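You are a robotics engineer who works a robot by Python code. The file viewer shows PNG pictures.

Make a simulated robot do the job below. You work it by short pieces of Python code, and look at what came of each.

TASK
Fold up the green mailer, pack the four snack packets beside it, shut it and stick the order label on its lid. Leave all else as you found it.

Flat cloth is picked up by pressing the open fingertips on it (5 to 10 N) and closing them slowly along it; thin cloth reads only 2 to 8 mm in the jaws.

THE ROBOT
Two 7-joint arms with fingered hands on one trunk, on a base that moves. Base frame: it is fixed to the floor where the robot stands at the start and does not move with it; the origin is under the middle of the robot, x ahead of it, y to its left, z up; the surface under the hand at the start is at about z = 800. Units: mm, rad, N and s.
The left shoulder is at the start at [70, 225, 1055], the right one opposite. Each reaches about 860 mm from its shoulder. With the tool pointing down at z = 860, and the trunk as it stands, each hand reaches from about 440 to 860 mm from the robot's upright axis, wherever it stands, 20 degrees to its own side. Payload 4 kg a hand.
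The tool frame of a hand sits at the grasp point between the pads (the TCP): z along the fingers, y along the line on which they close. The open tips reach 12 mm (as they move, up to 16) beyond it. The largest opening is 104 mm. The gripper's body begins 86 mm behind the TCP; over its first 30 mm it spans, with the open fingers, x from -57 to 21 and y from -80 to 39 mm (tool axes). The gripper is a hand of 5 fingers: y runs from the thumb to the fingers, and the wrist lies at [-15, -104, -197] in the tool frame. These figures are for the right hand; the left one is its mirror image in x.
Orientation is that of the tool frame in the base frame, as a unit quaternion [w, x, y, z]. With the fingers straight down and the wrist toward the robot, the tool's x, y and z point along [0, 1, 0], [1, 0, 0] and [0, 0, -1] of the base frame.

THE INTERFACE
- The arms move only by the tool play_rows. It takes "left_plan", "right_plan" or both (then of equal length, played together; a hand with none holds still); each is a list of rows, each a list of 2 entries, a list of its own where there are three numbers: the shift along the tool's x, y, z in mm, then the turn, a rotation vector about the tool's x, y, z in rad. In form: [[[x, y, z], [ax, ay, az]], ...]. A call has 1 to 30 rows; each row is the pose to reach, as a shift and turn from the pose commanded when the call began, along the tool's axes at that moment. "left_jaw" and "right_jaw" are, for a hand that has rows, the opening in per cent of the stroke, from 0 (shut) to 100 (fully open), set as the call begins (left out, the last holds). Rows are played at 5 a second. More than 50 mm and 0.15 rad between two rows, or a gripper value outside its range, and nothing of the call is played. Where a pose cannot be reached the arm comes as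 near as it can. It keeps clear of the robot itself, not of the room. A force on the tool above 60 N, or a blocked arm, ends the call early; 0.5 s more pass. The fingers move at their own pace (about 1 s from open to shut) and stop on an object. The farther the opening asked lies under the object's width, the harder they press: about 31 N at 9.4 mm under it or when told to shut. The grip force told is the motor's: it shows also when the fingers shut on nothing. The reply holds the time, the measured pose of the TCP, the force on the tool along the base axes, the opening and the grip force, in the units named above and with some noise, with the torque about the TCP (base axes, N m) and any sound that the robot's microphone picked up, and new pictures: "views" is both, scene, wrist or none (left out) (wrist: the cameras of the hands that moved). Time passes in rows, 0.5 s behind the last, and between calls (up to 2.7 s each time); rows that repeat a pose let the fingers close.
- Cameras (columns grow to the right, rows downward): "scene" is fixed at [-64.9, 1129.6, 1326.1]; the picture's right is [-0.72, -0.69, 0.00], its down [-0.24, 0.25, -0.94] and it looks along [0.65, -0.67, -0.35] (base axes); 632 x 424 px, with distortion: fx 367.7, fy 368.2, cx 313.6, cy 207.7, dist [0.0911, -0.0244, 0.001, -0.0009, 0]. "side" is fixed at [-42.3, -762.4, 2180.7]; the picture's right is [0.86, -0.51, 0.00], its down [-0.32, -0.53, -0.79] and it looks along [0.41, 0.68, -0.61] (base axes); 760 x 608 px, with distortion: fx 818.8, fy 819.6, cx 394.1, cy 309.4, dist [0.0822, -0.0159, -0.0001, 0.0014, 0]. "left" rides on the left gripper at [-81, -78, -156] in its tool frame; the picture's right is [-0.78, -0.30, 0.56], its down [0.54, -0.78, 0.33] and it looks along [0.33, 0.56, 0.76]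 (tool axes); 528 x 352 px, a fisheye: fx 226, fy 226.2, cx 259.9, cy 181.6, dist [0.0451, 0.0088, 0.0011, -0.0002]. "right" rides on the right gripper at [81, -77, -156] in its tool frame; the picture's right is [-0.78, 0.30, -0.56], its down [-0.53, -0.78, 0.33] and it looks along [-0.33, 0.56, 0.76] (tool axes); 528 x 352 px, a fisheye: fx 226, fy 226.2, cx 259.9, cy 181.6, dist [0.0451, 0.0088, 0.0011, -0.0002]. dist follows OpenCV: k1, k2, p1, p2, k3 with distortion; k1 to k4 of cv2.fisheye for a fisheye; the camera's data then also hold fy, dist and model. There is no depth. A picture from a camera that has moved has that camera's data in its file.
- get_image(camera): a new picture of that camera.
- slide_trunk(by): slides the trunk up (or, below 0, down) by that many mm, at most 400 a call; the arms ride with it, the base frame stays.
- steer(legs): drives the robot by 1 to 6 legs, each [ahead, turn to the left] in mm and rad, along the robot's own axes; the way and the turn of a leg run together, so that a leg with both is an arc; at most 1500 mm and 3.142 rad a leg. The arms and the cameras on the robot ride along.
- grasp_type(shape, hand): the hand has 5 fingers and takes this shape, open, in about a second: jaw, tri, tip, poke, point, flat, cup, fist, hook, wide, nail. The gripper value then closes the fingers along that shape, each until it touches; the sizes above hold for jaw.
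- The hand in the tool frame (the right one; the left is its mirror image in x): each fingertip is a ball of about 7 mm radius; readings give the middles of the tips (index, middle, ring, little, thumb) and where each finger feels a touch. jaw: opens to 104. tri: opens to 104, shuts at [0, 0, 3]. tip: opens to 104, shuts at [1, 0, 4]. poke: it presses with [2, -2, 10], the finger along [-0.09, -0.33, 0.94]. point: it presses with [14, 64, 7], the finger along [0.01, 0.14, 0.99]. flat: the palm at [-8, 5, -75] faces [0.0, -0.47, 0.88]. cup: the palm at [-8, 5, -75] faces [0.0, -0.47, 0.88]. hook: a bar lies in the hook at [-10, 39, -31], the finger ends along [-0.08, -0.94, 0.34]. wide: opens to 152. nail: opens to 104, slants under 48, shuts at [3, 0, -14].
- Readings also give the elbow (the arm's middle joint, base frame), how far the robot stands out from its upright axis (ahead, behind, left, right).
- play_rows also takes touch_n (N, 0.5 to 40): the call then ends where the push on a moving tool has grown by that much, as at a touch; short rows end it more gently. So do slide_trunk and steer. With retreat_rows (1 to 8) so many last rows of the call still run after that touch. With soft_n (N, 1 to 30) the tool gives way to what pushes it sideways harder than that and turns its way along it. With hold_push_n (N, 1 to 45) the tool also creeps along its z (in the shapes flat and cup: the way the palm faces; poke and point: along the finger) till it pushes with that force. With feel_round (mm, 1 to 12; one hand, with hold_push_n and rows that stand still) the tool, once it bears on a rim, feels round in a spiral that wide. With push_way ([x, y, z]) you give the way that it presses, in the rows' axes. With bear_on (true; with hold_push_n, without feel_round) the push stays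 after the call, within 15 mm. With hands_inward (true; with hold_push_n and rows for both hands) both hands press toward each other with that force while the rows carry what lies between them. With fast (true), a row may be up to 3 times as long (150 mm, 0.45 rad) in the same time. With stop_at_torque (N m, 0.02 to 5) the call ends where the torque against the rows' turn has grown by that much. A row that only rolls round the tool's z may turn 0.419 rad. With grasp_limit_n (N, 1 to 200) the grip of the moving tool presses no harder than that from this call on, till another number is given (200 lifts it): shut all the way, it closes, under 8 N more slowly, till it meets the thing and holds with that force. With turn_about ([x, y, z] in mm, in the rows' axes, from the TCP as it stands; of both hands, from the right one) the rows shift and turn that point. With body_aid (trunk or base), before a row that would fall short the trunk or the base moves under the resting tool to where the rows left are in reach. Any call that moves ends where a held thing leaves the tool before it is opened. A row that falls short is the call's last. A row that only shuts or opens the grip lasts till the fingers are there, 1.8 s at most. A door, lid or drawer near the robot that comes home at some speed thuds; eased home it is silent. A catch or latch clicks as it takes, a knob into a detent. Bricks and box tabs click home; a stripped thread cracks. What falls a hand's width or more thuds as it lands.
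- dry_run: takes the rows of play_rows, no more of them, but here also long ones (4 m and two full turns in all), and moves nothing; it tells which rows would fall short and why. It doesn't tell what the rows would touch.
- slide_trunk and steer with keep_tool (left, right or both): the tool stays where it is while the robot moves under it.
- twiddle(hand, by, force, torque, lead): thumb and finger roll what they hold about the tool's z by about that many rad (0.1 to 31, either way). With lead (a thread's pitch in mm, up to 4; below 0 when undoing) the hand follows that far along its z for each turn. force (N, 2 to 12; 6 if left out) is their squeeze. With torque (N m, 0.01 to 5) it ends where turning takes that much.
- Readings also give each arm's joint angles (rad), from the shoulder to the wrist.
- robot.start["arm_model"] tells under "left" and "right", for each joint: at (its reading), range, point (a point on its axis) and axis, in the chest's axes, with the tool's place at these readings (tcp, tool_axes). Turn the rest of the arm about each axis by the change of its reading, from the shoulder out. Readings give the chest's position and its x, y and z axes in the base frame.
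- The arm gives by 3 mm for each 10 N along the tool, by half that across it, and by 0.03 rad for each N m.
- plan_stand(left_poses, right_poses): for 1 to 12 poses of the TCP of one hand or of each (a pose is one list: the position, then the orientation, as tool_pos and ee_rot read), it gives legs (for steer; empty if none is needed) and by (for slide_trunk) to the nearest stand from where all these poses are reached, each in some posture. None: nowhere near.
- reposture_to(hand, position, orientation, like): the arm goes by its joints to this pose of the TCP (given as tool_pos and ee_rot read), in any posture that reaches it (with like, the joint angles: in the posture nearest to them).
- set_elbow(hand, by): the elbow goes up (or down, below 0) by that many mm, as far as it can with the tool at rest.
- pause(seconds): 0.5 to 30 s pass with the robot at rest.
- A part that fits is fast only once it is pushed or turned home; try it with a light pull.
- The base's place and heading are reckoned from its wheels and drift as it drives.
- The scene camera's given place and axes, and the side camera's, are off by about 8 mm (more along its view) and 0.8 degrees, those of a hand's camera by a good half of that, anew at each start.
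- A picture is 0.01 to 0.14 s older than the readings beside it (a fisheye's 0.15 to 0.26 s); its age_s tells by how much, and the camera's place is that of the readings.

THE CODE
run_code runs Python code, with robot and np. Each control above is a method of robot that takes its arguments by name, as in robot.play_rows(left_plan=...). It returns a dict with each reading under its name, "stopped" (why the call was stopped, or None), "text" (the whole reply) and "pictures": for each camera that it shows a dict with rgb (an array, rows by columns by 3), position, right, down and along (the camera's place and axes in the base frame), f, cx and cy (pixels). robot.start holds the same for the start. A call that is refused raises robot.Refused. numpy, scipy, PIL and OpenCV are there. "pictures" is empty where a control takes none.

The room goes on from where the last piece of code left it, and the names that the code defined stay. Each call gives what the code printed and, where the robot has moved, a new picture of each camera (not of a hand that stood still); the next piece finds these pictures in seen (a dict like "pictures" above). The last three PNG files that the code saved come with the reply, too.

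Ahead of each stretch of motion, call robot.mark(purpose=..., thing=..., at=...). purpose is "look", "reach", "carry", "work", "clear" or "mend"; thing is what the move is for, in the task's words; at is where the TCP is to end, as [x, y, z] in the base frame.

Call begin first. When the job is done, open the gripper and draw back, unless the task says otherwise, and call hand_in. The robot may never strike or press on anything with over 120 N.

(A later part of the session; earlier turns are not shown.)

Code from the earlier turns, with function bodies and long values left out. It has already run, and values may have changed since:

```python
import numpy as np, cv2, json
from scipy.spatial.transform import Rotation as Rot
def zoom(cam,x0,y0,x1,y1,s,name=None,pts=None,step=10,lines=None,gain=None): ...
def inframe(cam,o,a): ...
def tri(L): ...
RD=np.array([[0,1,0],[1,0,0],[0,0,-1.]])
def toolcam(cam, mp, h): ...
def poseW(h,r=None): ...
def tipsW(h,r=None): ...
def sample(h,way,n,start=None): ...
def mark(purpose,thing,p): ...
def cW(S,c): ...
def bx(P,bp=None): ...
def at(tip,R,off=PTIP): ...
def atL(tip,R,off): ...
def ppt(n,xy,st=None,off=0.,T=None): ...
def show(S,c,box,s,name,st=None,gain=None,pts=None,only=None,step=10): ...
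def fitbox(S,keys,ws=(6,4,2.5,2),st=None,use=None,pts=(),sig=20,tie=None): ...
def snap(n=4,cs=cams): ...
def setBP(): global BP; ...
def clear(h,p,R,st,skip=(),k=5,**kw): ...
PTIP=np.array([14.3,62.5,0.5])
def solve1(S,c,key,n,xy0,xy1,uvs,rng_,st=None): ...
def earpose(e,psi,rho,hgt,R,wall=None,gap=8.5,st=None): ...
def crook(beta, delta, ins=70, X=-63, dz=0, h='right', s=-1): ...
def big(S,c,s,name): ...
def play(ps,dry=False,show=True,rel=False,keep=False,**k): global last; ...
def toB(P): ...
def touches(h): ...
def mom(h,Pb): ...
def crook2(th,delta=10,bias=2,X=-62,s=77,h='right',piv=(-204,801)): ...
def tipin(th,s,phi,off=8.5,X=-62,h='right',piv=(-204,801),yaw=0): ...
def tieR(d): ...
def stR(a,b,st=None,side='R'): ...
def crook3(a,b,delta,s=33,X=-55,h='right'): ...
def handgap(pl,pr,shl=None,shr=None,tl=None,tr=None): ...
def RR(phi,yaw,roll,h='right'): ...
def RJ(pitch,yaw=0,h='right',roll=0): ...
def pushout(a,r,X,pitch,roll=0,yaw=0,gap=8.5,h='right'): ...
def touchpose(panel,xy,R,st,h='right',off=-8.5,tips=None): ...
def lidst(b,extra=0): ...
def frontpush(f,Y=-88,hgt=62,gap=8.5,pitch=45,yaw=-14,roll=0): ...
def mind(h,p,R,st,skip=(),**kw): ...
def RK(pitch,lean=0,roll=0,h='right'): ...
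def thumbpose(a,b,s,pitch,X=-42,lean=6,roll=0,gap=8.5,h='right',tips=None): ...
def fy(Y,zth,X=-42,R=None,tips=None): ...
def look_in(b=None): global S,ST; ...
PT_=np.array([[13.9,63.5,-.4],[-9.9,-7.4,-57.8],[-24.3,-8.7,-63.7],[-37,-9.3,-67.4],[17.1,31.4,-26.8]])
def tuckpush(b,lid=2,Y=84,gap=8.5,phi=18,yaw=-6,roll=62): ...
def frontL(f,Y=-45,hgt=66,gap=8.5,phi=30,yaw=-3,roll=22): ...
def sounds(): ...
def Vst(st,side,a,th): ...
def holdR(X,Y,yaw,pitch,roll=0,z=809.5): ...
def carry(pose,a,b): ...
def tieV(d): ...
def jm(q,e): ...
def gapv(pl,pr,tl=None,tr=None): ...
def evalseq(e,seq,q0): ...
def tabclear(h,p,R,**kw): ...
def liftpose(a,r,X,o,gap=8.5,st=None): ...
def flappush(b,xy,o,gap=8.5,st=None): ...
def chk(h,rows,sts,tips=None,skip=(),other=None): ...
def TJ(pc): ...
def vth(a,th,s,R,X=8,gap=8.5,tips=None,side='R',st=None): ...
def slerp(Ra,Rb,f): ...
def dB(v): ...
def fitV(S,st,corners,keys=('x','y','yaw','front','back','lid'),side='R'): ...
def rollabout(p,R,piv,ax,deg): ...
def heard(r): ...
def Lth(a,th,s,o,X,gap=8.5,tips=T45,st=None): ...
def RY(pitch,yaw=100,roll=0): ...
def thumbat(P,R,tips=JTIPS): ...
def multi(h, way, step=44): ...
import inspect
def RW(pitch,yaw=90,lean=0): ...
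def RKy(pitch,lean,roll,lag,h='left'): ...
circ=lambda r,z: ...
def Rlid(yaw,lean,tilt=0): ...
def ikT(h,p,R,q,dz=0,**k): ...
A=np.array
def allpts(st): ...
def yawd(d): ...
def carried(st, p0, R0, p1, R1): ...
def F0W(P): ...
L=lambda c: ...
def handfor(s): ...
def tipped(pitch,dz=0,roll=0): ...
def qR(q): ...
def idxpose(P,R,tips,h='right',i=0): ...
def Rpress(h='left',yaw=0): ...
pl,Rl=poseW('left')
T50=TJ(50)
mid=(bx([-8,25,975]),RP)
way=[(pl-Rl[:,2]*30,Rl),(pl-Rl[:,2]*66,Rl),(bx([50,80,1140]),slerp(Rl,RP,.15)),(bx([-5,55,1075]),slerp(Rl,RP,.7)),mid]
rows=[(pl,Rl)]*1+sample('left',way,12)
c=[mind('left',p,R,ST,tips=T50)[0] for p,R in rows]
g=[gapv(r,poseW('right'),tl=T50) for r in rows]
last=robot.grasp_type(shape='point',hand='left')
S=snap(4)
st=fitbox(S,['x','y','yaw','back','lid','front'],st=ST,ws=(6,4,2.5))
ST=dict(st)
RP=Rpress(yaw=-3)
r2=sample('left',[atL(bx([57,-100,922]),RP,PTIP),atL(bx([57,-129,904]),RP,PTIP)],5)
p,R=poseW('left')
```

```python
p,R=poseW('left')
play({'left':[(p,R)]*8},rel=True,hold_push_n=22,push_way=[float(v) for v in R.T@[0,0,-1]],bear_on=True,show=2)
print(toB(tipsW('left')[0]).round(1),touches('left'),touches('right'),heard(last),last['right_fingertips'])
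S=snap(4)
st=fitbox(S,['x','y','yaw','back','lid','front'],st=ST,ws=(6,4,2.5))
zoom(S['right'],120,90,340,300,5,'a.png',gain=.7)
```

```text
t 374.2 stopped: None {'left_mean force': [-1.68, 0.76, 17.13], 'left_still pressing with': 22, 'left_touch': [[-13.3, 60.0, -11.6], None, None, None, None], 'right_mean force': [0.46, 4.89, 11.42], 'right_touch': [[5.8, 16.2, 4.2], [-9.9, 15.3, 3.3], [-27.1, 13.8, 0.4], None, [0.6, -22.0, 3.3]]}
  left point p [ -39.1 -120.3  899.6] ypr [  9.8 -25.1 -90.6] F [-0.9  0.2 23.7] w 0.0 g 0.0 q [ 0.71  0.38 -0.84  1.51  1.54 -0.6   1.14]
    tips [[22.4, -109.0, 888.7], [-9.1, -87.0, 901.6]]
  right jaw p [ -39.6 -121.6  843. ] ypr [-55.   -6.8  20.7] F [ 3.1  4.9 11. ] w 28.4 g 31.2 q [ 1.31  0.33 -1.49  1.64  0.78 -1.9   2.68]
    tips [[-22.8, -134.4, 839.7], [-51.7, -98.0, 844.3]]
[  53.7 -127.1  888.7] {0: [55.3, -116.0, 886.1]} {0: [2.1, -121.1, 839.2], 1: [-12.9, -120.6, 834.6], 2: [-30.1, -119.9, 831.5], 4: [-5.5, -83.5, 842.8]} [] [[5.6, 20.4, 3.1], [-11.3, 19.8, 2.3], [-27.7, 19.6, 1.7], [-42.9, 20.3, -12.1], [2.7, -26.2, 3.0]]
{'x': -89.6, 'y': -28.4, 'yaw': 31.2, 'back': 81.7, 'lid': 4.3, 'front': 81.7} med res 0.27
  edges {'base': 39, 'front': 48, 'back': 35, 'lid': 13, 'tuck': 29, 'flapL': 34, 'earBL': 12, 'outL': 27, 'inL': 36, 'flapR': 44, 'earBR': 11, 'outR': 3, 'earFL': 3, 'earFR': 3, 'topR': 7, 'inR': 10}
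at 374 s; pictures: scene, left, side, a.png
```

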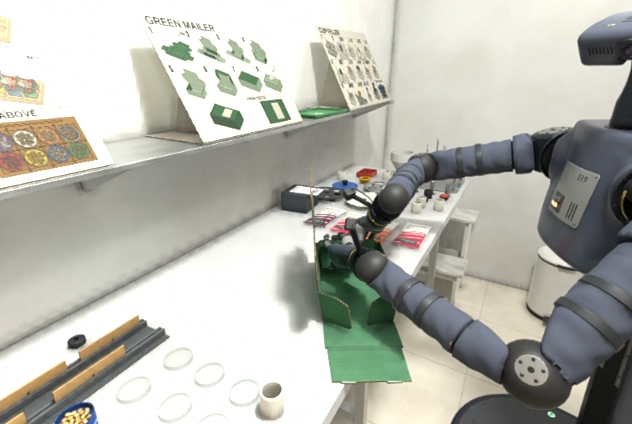

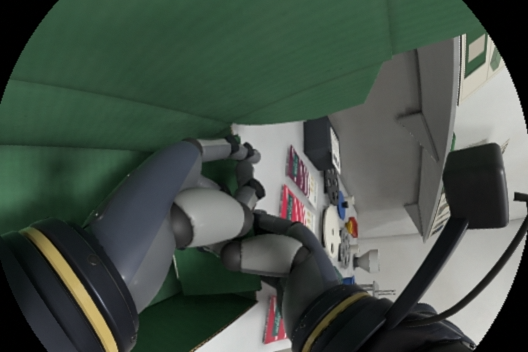

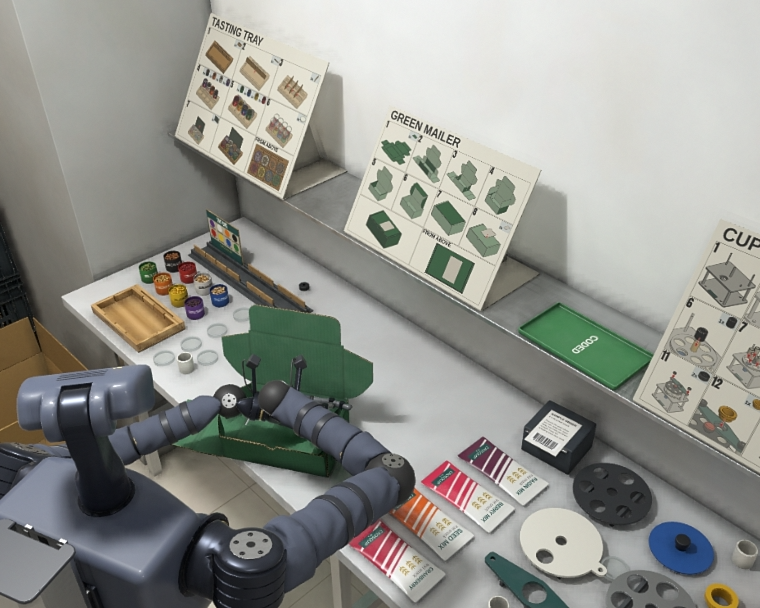

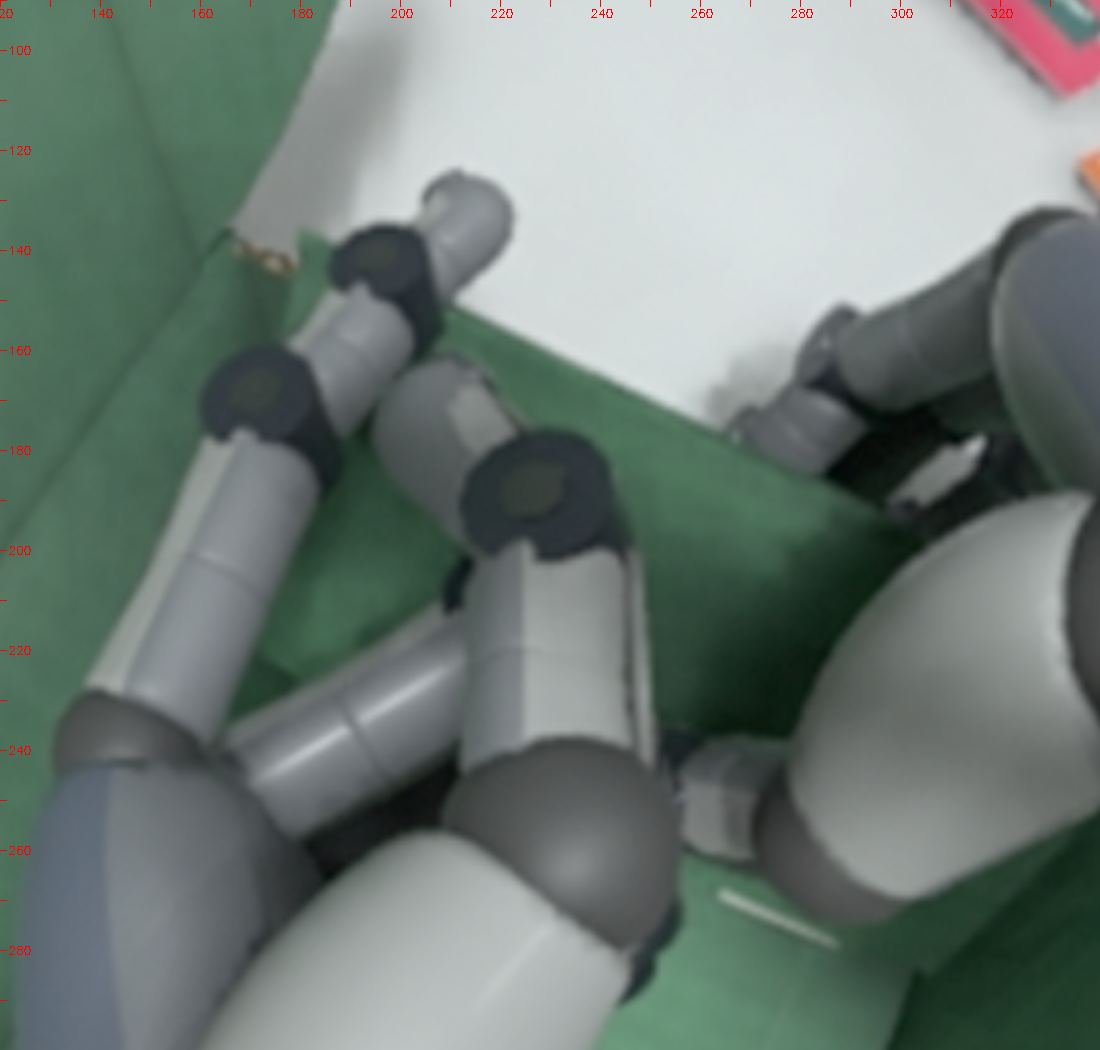

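```python
p,R=poseW('right')
play({'right':[(p+[0,0,.5],R)]*3},rel=False,right_jaw=0,grasp_limit_n=4,show=2);print(toB(tipsW('left')[0]).round(1),touches('right'),heard(last),last['right_fingertips'])
p,R=poseW('left')
play({'left':[(p,R)]*7},rel=True,hold_push_n=33,push_way=[float(v) for v in R.T@[0,0,-1]],bear_on=True,show=2)
print(toB(tipsW('left')[0]).round(1),touches('left'),touches('right'),heard(last),last['right_fingertips'])
S=snap(4)
st=fitbox(S,['x','y','yaw','back','lid','front'],st=ST,ws=(6,4,2.5))
zoom(S['right'],120,90,340,300,5,'a.png',gain=.7)
```

```text
t 375.3 stopped: None {'left_mean force': [-2.02, 0.95, 24.4], 'left_still pressing with': 22, 'left_touch': [[-9.8, 61.6, -12.2], None, None, None, None], 'right_mean force': [0.3, 1.92, 5.0], 'right_touch': [[6.0, 15.6, 4.2], [-10.9, 15.5, 4.4], [-27.1, 13.8, 1.6], None, [0.4, -24.2, 5.2]]}
  left point p [ -37.7 -120.4  901.8] ypr [  9.8 -24.8 -90.6] F [-1.3  1.7 23.9] w 0.0 g 0.2 q [ 0.72  0.38 -0.84  1.51  1.53 -0.6   1.15]
    tips [[25.0, -108.6, 887.8], [-7.7, -87.0, 904.0]]
  right jaw p [ -39.5 -122.1  844.4] ypr [-55.2  -6.1  20.4] F [1.  2.2 4.9] w 34.0 g 4.6 q [ 1.31  0.32 -1.49  1.64  0.78 -1.91  2.67]
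    tips [[-22.1, -134.6, 840.6], [-52.9, -97.0, 845.6]]
[  56.1 -128.2  887.8] {0: [2.0, -121.1, 840.9], 1: [-13.8, -121.3, 834.9], 2: [-30.0, -120.3, 832.1], 4: [-5.3, -81.6, 842.3]} [] [[6.1, 20.5, 4.0], [-11.3, 20.9, 3.3], [-27.7, 19.6, 1.7], [-42.9, 20.3, -12.1], [2.5, -28.2, 2.8]]
t 377.2 stopped: None {'left_mean force': [-1.79, 0.35, 28.81], 'left_still pressing with': 33, 'left_touch': [[-14.0, 61.5, -11.8], None, None, None, None], 'right_mean force': [-0.02, 2.36, 5.14], 'right_touch': [[5.7, 15.9, 4.1], [-10.9, 14.5, 5.0], [-26.8, 13.7, 1.2], None, [0.2, -23.7, 5.5]]}
  left point p [ -38.1 -121.   898. ] ypr [  9.7 -24.  -90.5] F [-2.4  1.2 29.2] w 0.0 g 0.1 q [ 0.7   0.38 -0.83  1.5   1.54 -0.6   1.11]
    tips [[25.3, -110.1, 889.6], [-8.0, -87.7, 900.7]]
  right jaw p [ -39.8 -122.2  844.6] ypr [-55.2  -5.8  20.4] F [1.3 1.6 5.5] w 34.8 g 4.2 q [ 1.31  0.32 -1.49  1.63  0.78 -1.91  2.67]
    tips [[-21.3, -135.8, 841.2], [-53.2, -97.1, 845.7]]
[  55.6 -129.6  889.6] {0: [57.7, -117.7, 885.7]} {0: [1.4, -121.3, 841.1], 1: [-14.0, -120.2, 834.7], 2: [-30.3, -120.2, 832.8], 4: [-5.7, -82.0, 842.0]} [] [[6.6, 21.9, 3.7], [-11.3, 20.9, 3.3], [-27.9, 20.1, 0.7], [-42.9, 20.3, -12.1], [2.5, -28.2, 2.8]]
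{'x': -88.6, 'y': -29.4, 'yaw': 31.4, 'back': 80.9, 'lid': 5.8, 'front': 79.9} med res 0.29
  edges {'base': 38, 'front': 54, 'back': 34, 'lid': 13, 'tuck': 29, 'flapL': 36, 'earBL': 12, 'outL': 27, 'inL': 35, 'flapR': 38, 'earBR': 9, 'outR': 3, 'earFL': 2, 'earFR': 3, 'topR': 8, 'inR': 9}
at 377 s; pictures: scene, right, side, a.png
```

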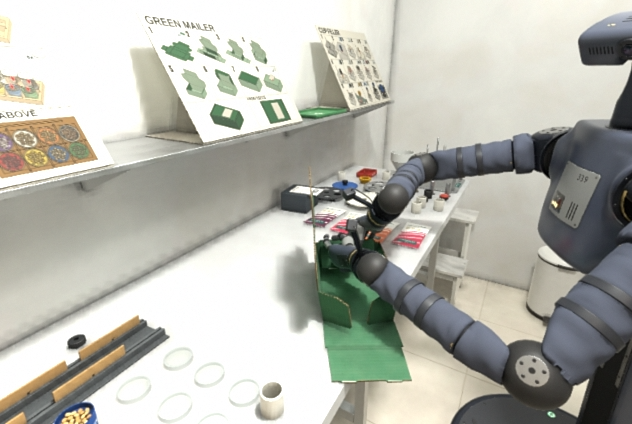

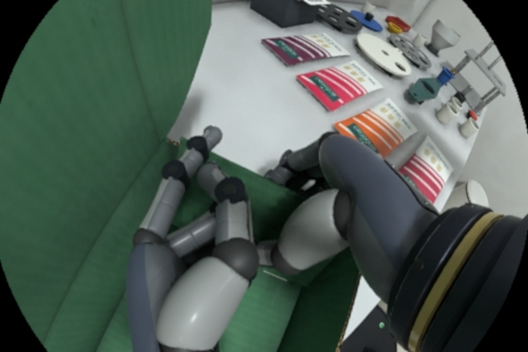

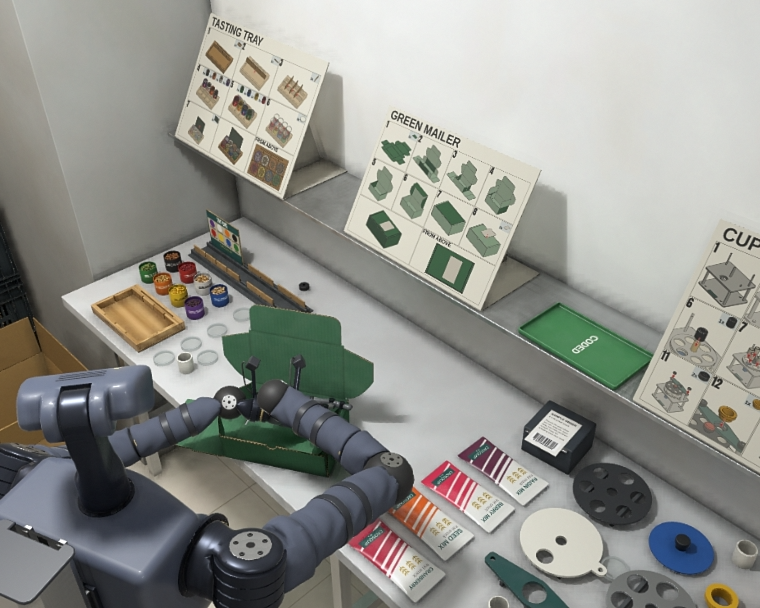

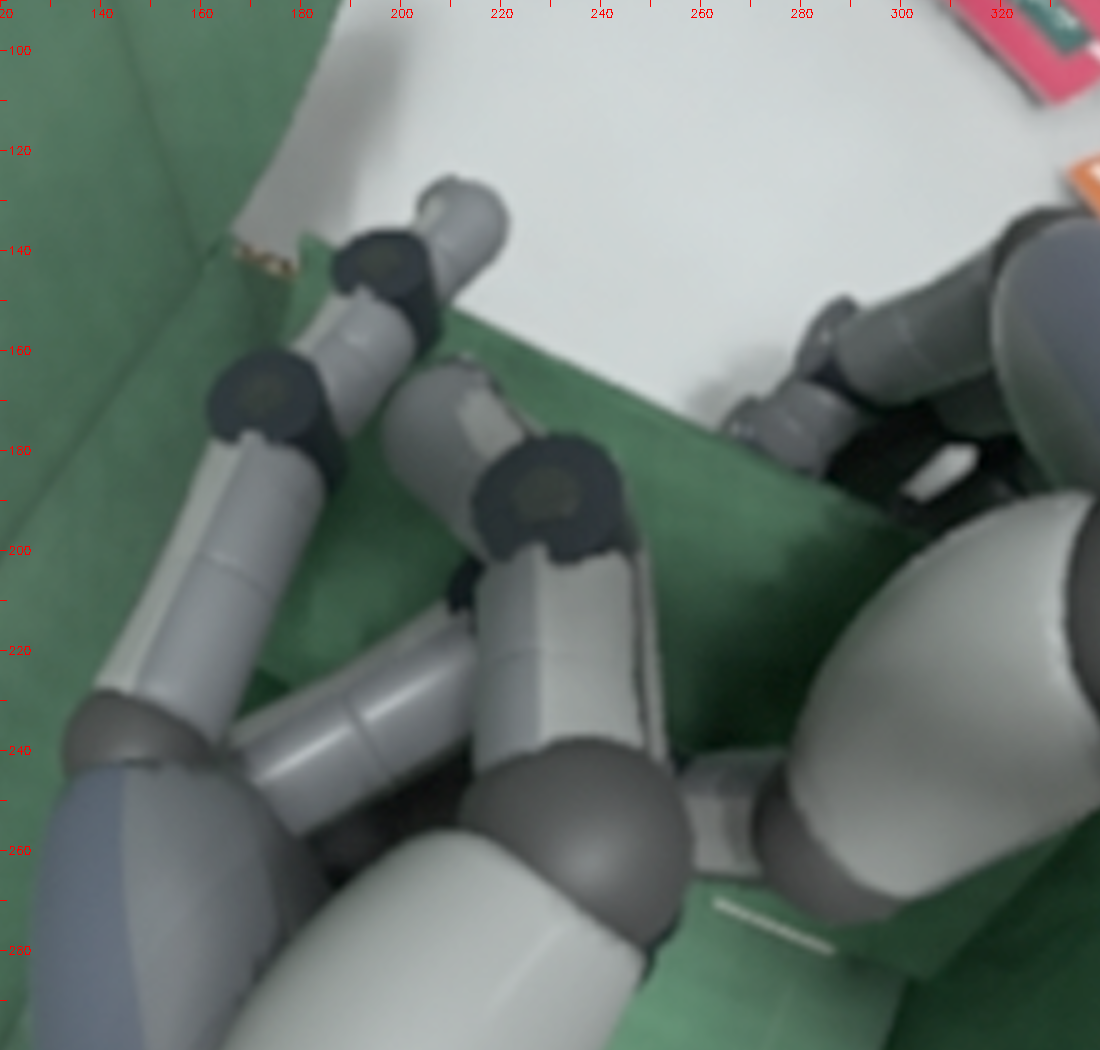

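```python
ST=dict(st);setBP()
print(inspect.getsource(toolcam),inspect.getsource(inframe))
cr=cW(S,'right');cc=cW(S,'scene')
def fakecam(c,h,p,R):
    p1,R1=poseW(h);M=R@R1.T;d=dict(c);d['position']=p+M@(c['position']-p1)
    for k in ('right','down','along'): d[k]=M@c[k]
    return d
cl_old=fakecam(cW(S,'left'),'left',pl,Rl)
def fromypr(y): return RD@Rot.from_euler('ZXY',[-y[0],-y[1],y[2]],degrees=True).as_matrix()
cr_old=fakecam(cr,'right',A([-41.2,-120.2,842.7]),fromypr([-54.5,-7,20.8]))
cr_old2=fakecam(cr,'right',A([-39,-123.4,842.1]),fromypr([-54.7,-16.5,20.7]))
for nm,obs in (('back low',[(cr_old,(165,217)),(cr_old2,(166.5,219)),(cl_old,(333.5,249)),(cc,(321,267.5))]),('front low',[(cr_old,(304.5,284.5)),(cr_old2,(304,285.5)),(cl_old,(378,311)),(cc,(374,267.5))]),
               ('back top',[(cr_old,(180,136)),(cr_old2,(175.5,141.5)),(cl_old,(361,222)),(cc,(319.5,240))]),('back wall corner',[(cr_old,(164.5,135)),(cr_old2,(160.5,141)),(cl_old,(354.5,218.5)),(cc,(315.5,242.5))])):
    X,res=tri([(c,A([uv],float)) for c,uv in obs]);print(nm,toB(X).round(1),[r[0].tolist() for r in res])
zoom(S['right'],160,120,230,165,16,'a.png',gain=.7);zoom(S['side'],310,385,360,480,12,'b.png',gain=.6)
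```

```text
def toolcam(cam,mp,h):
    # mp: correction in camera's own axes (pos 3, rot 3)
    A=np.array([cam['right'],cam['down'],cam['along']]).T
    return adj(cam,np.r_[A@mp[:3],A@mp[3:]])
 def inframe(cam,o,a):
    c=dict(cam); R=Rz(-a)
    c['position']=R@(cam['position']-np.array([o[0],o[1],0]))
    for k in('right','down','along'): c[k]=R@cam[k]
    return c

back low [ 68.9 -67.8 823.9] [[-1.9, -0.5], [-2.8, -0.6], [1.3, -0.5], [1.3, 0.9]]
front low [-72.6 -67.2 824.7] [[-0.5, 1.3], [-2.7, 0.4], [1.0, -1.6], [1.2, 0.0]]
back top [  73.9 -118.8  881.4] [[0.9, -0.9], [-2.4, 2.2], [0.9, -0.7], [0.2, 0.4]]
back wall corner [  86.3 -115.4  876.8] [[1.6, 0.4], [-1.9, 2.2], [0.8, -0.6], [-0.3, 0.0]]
at 377 s; pictures: a.png, b.png
```

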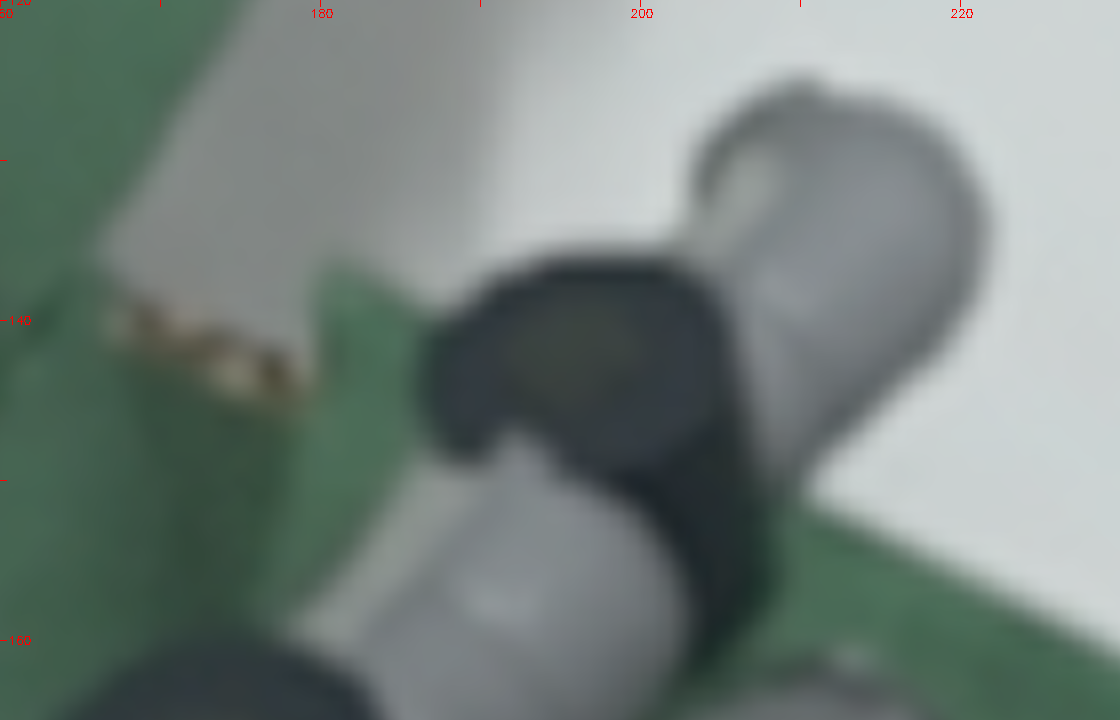

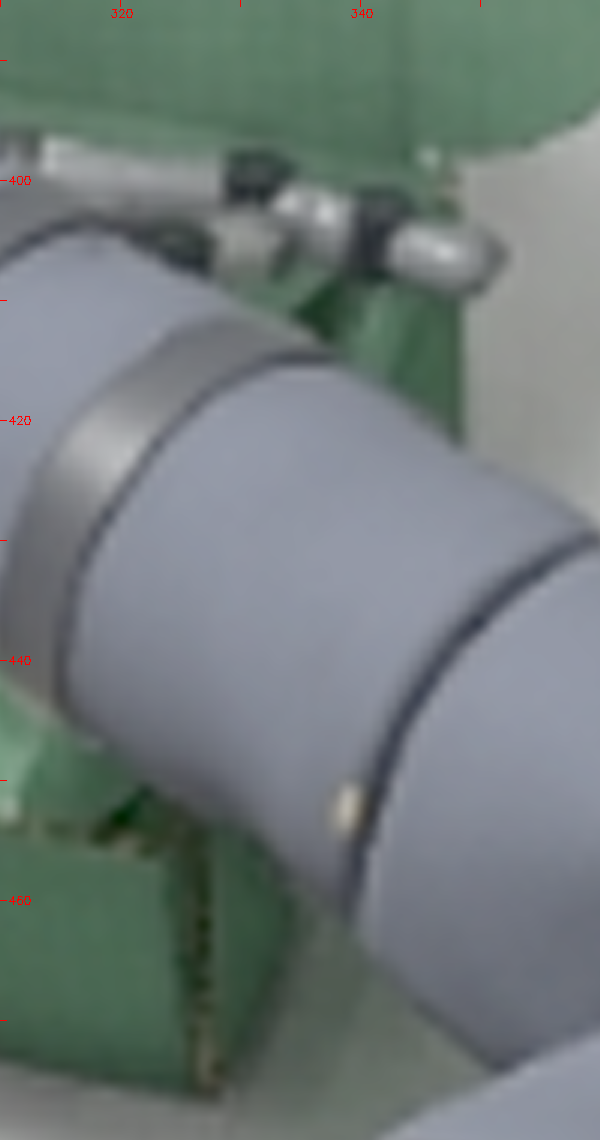

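```python
ST.update(front=82,back=81.5,lid=5,topR=40,inR=104,outR=89.5)
st=fitbox(S,['earBL','earFL'],st=ST,ws=(4,2.5,2),use=['side','scene']);ST.update(earBL=st['earBL'],earFL=st['earFL'])
E=ppt('earBL',(77.5+73.5,118.5+40),ST);print('ear top point',toB(E).round(1),'corner',toB(ppt('earBL',(150.5,165),ST)).round(1))
fd=RP@A([-.01,.14,.99]);fd/=np.linalg.norm(fd)
onE=at(E+fd*11+[0,0,16],RP,PTIP*[-1,1,1])
pl,Rl=poseW('left')
way=[(pl+[0,0,30],RP),(pl+dB([-2,40,70]),RP),(pl+dB([-2,200,76]),RP),(onE[0]+dB([0,6,30]),RP),onE]
rows=sample('left',way,12)
chk('left',rows,ST,tips=PT_)
print(clear('left',onE[0]-[0,0,14]-dB([11,0,0]),RP,ST,tips=PT_,k=6))
show(S,'scene',(290,200,420,380),6,'b.png',st=ST,gain=.7,only=['earBL','earFL'])
```

```text
{'earBL': 48.0, 'earFL': 60.0} med res 0.29
  edges {'base': 34, 'front': 35, 'back': 34, 'lid': 11, 'tuck': 25, 'flapL': 36, 'earBL': 12, 'outL': 27, 'inL': 37, 'flapR': 23, 'earBR': 9, 'outR': 6, 'earFL': 2, 'earFR': 1, 'topR': 2, 'inR': 2}
ear top point [ 59.  145.3 878.4] corner [ 54.1 149.6 878.6]
0 [  54. -127.  896.] jm 0.79 tip0/inR 1 hands 7 (53, 222)
1 [  53. -123.  923.] jm 0.82 f0/lid 24 hands 17 (82, 218)
2 [ 52. -98. 946.] jm 0.87 f0/lid 26 hands 29 (105, 201)
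3 [ 51. -64. 952.] jm 0.82 f0/lid 28 hands 35 (111, 180)
4 [ 50. -29. 954.] jm 0.79 f0/lid 28 hands 52 (113, 160)
5 [ 50.   5. 955.] jm 0.77 f0/lid 29 hands 71 (114, 145)
6 [ 50.  40. 955.] jm 0.76 f0/lid 28 hands 91 (114, 133)
7 [ 52.  75. 956.] jm 0.77 f0/flapL 27 hands 117 (115, 126)
8 [ 54. 108. 948.] jm 0.80 f0/flapL 23 hands 149 (107, 119)
9 [ 57. 138. 931.] jm 0.80 f0/flapL 20 hands 182 (90, 111)
10 [ 57. 139. 906.] jm 0.79 tip0/earBL 19 hands 197 (65, 111)
11 [ 57. 135. 893.] jm 0.80 tip0/earBL 6 hands 201 (52, 111)
[ 0.44  0.87 -0.44  1.6   2.06 -0.97  0.78]
f0/earBL -6 tip0/earBL -6 f1/earBL 15 thtip/earBL 20 f2/earBL 26 th/earBL 33
at 377 s; pictures: b.png
```

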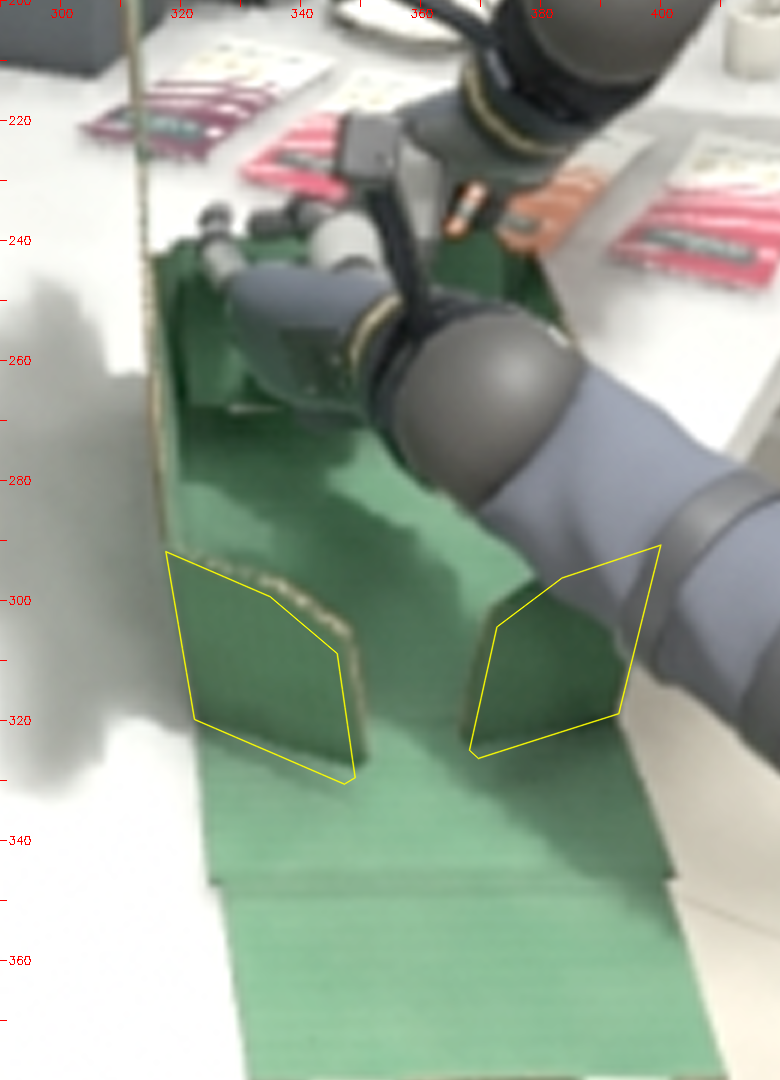

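```python
ST.update(earBL=55,earFL=64)
E=ppt('earBL',(77.5+73.5,118.5+38),ST);onE=at(E+fd*12+[0,0,15],RP,PTIP*[-1,1,1]);print(toB(E).round(1))
way=[(pl+[0,0,32],RP),(pl+dB([-2,40,72]),RP),(pl+dB([-2,200,78]),RP),(onE[0]+dB([0,6,32]),RP),onE]
rows=sample('left',way,12)
mark('mend','back wall of the mailer',onE[0])
play({'left':rows},rel=True,show=2)
p,R=poseW('left')
play({'left':[(p-[0,0,d],R) for d in (4,8,12,15)]},rel=True,touch_n=3,show=2);print(toB(tipsW('left')[0]).round(1),touches('left'),heard(last))
S=snap(4)
st=fitbox(S,['x','y','yaw','back','lid','front'],st=ST,ws=(6,4,2.5))
show(S,'side',(190,360,360,490),6,'a.png',st=st,gain=.7,only=['earBL','earFL','back','front'])
```

```text
[ 57.6 140.3 878.6]
t 380.1 stopped: None {'left_touch': [[-10.8, 61.1, -9.4], None, None, None, None], 'right_touch': [[6.0, 15.1, 3.8], [-10.9, 15.4, 3.9], [-28.6, 13.5, 0.7], None, [1.5, -24.2, 5.9]]}
  left point p [-167.3   99.9  903.2] ypr [  9.4 -32.8 -90. ] F [-0.3  0.7  7.4] w 95.9 g 0.2 q [ 0.46  0.86 -0.46  1.59  2.03 -0.98  0.85]
    tips [[-109.4, 108.5, 884.6], [-136.9, 132.9, 900.7]]
  right jaw p [ -38.5 -122.3  843.4] ypr [-55.1  -5.9  20.2] F [-2.2  1.4  6. ] w 34.8 g 4.4 q [ 1.31  0.32 -1.49  1.64  0.78 -1.91  2.67]
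    tips [[-20.8, -135.2, 840.1], [-52.6, -97.4, 844.6]]
t 381.1 stopped: stopped in row 3 (left hand): the force on the tool changed by as much as was asked; the commanded pose now lies on the row's line, as far along as the tool got {'left_touch': [[-10.2, 63.6, -9.3], None, None, None, None], 'right_touch': [[5.9, 14.9, 3.8], [-10.8, 15.2, 4.8], [-28.3, 13.8, 1.3], None, [-0.1, -22.8, 5.6]], 'stopped in row 3 (left hand)': "the force on the tool changed by as much as was asked; the commanded pose now lies on the row's line, as far along as the tool got"}
  left point p [-167.3   99.7  904.9] ypr [  9.6 -32.  -90. ] F [-1.   0.4  8.3] w 0.5 g 0.1 q [ 0.46  0.86 -0.46  1.6   2.03 -0.98  0.85]
    tips [[-106.8, 110.0, 883.9], [-136.9, 132.8, 903.0]]
  right jaw p [ -38.7 -120.9  844.5] ypr [-54.9  -6.   20.2] F [-1.3  1.9  2.9] w 34.2 g 4.3 q [ 1.31  0.32 -1.49  1.64  0.78 -1.91  2.67]
    tips [[-20.9, -133.8, 841.2], [-52.1, -96.6, 844.9]]
[ 57.  128.5 883.9] {0: [58.6, 137.8, 879.9]} ["stopped in row 3 (left hand): the force on the tool changed by as much as was asked; the commanded pose now lies on the row's line, as far along as the tool got"]
{'x': -89.1, 'y': -29.4, 'yaw': 31.4, 'back': 81.1, 'lid': 5.6, 'front': 82.1} med res 0.25
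  edges {'base': 38, 'front': 90, 'back': 42, 'lid': 18, 'tuck': 40, 'flapL': 45, 'earBL': 18, 'outL': 28, 'inL': 42, 'flapR': 43, 'earBR': 13, 'outR': 25, 'topR': 21, 'earFL': 15, 'earFR': 3, 'inR': 16}
at 381 s; pictures: scene, left, side, a.png
```

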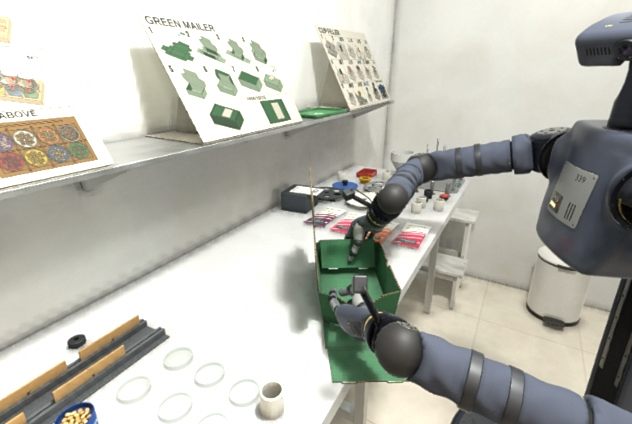

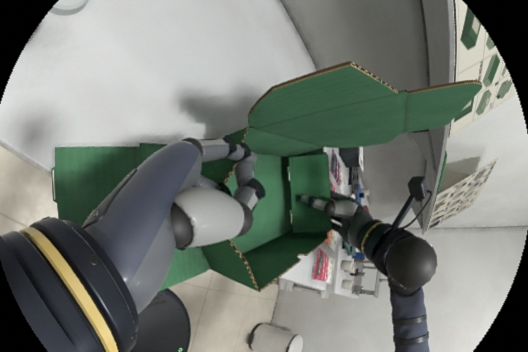

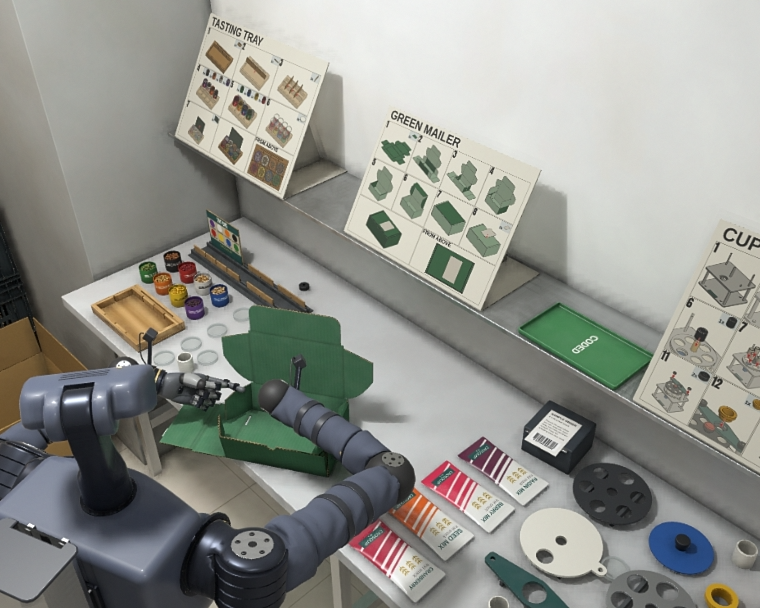

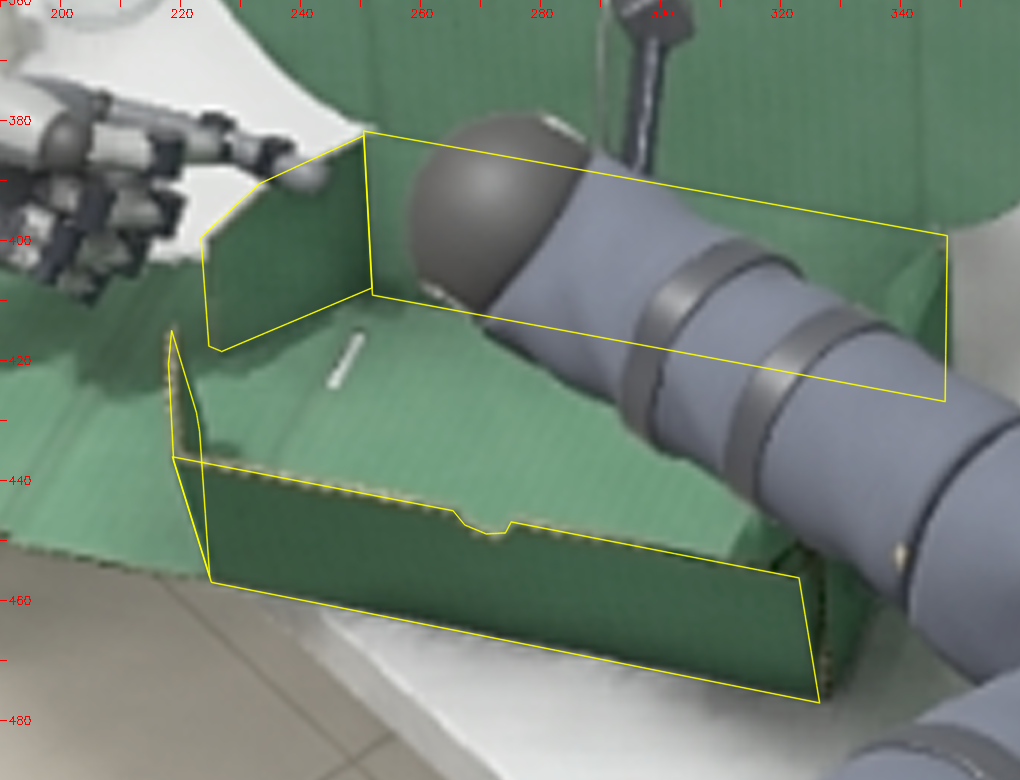

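```python
ST.update({k:st[k] for k in ('x','y','yaw','back','lid','front')});setBP()
print(toB(tipsW('right')).round(1)[[0,1,2,4]].tolist())
U1=idxpose([2,-127.5,848],RK(78,19,3),TJ(42))
play({'right':[U1]*2},right_jaw=42,grasp_limit_n=200,show=2);print(toB(tipsW('right')).round(1)[[0,1,2,4]].tolist(),touches('right'))
p,R=poseW('left')
play({'left':[(p+dB([-d,0,-d*.3]),R) for d in (2,5,8,10.5,12,12)]},rel=True,hold_push_n=6,push_way=[float(v) for v in R.T@[0,0,-1]],bear_on=True,show=2);print(toB(tipsW('left')[0]).round(1),touches('left'),heard(last))
S=snap(4)
st=fitbox(S,['x','y','yaw','back','lid','front'],st={**ST,'back':86},ws=(8,6,4,2.5))
show(S,'side',(190,290,390,490),5,'a.png',st=st,gain=.7,only=['earBL','earFL','back','front','lid']);zoom(S['right'],120,90,340,300,5,'b.png',gain=.7)
```

```text
[[3.8, -124.7, 841.2], [-12.8, -125.0, 835.4], [-30.0, -124.5, 831.2], [-3.5, -76.6, 844.9]]
t 382.7 stopped: None {'left_touch': [[-8.0, 64.3, -10.8], None, None, None, None], 'right_touch': [[7.7, 19.5, 4.9], None, None, None, [0.3, -28.1, 7.4]]}
  left point p [-167.8  100.4  903.4] ypr [  9.7 -32.5 -90.1] F [-1.9 -0.5  8.3] w 0.5 g 0.2 q [ 0.46  0.87 -0.46  1.61  2.03 -0.98  0.86]
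    tips [[-109.5, 110.3, 881.0], [-137.5, 133.6, 901.1]]
  right jaw p [ -43.3 -120.6  853.8] ypr [-51.8 -10.1  20. ] F [ 0.7 -0.4  0.2] w 42.7 g 0.1 q [ 1.31  0.36 -1.44  1.7   0.82 -1.87  2.63]
    tips [[-21.7, -137.5, 847.7], [-61.9, -93.1, 857.3]]
[[1.1, -127.4, 847.7], [-14.6, -126.4, 841.8], [-31.6, -127.2, 839.7], [-10.0, -68.6, 857.3]] {0: [2.5, -119.4, 848.5], 4: [-9.1, -72.7, 852.0]}
t 384.5 stopped: None {'left_still pressing with': 6, 'left_touch': [[-9.2, 66.2, -12.5], None, None, None, None], 'right_touch': [None, None, None, None, [-1.5, -26.7, 6.3]]}
  left point p [-176.9   94.   902.3] ypr [  9.7 -32.5 -90. ] F [ 1.4 -0.2  5.5] w 0.5 g 0.1 q [ 0.42  0.89 -0.44  1.66  2.04 -0.96  0.86]
    tips [[-115.0, 105.6, 878.6], [-146.6, 127.1, 900.0]]
  right jaw p [ -43.4 -121.7  854.1] ypr [-51.8 -10.1  19.9] F [0.6 0.2 0.2] w 43.0 g 0.0 q [ 1.31  0.36 -1.44  1.7   0.82 -1.87  2.63]
    tips [[-22.6, -137.5, 846.8], [-61.1, -93.9, 857.9]]
[ 48.3 128.7 878.6] {0: [50.5, 140.1, 874.5]} []
{'x': -91.0, 'y': -29.2, 'yaw': 30.8, 'back': 89.5, 'lid': 6.5, 'front': 82.1} med res 0.25
  edges {'base': 60, 'front': 98, 'back': 46, 'lid': 52, 'tuck': 94, 'flapL': 34, 'earBL': 20, 'outL': 33, 'inL': 48, 'flapR': 51, 'earBR': 11, 'outR': 27, 'earFL': 15, 'earFR': 3, 'topR': 20, 'inR': 13}
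at 385 s; pictures: scene, right, left, side, a.png, b.png
```

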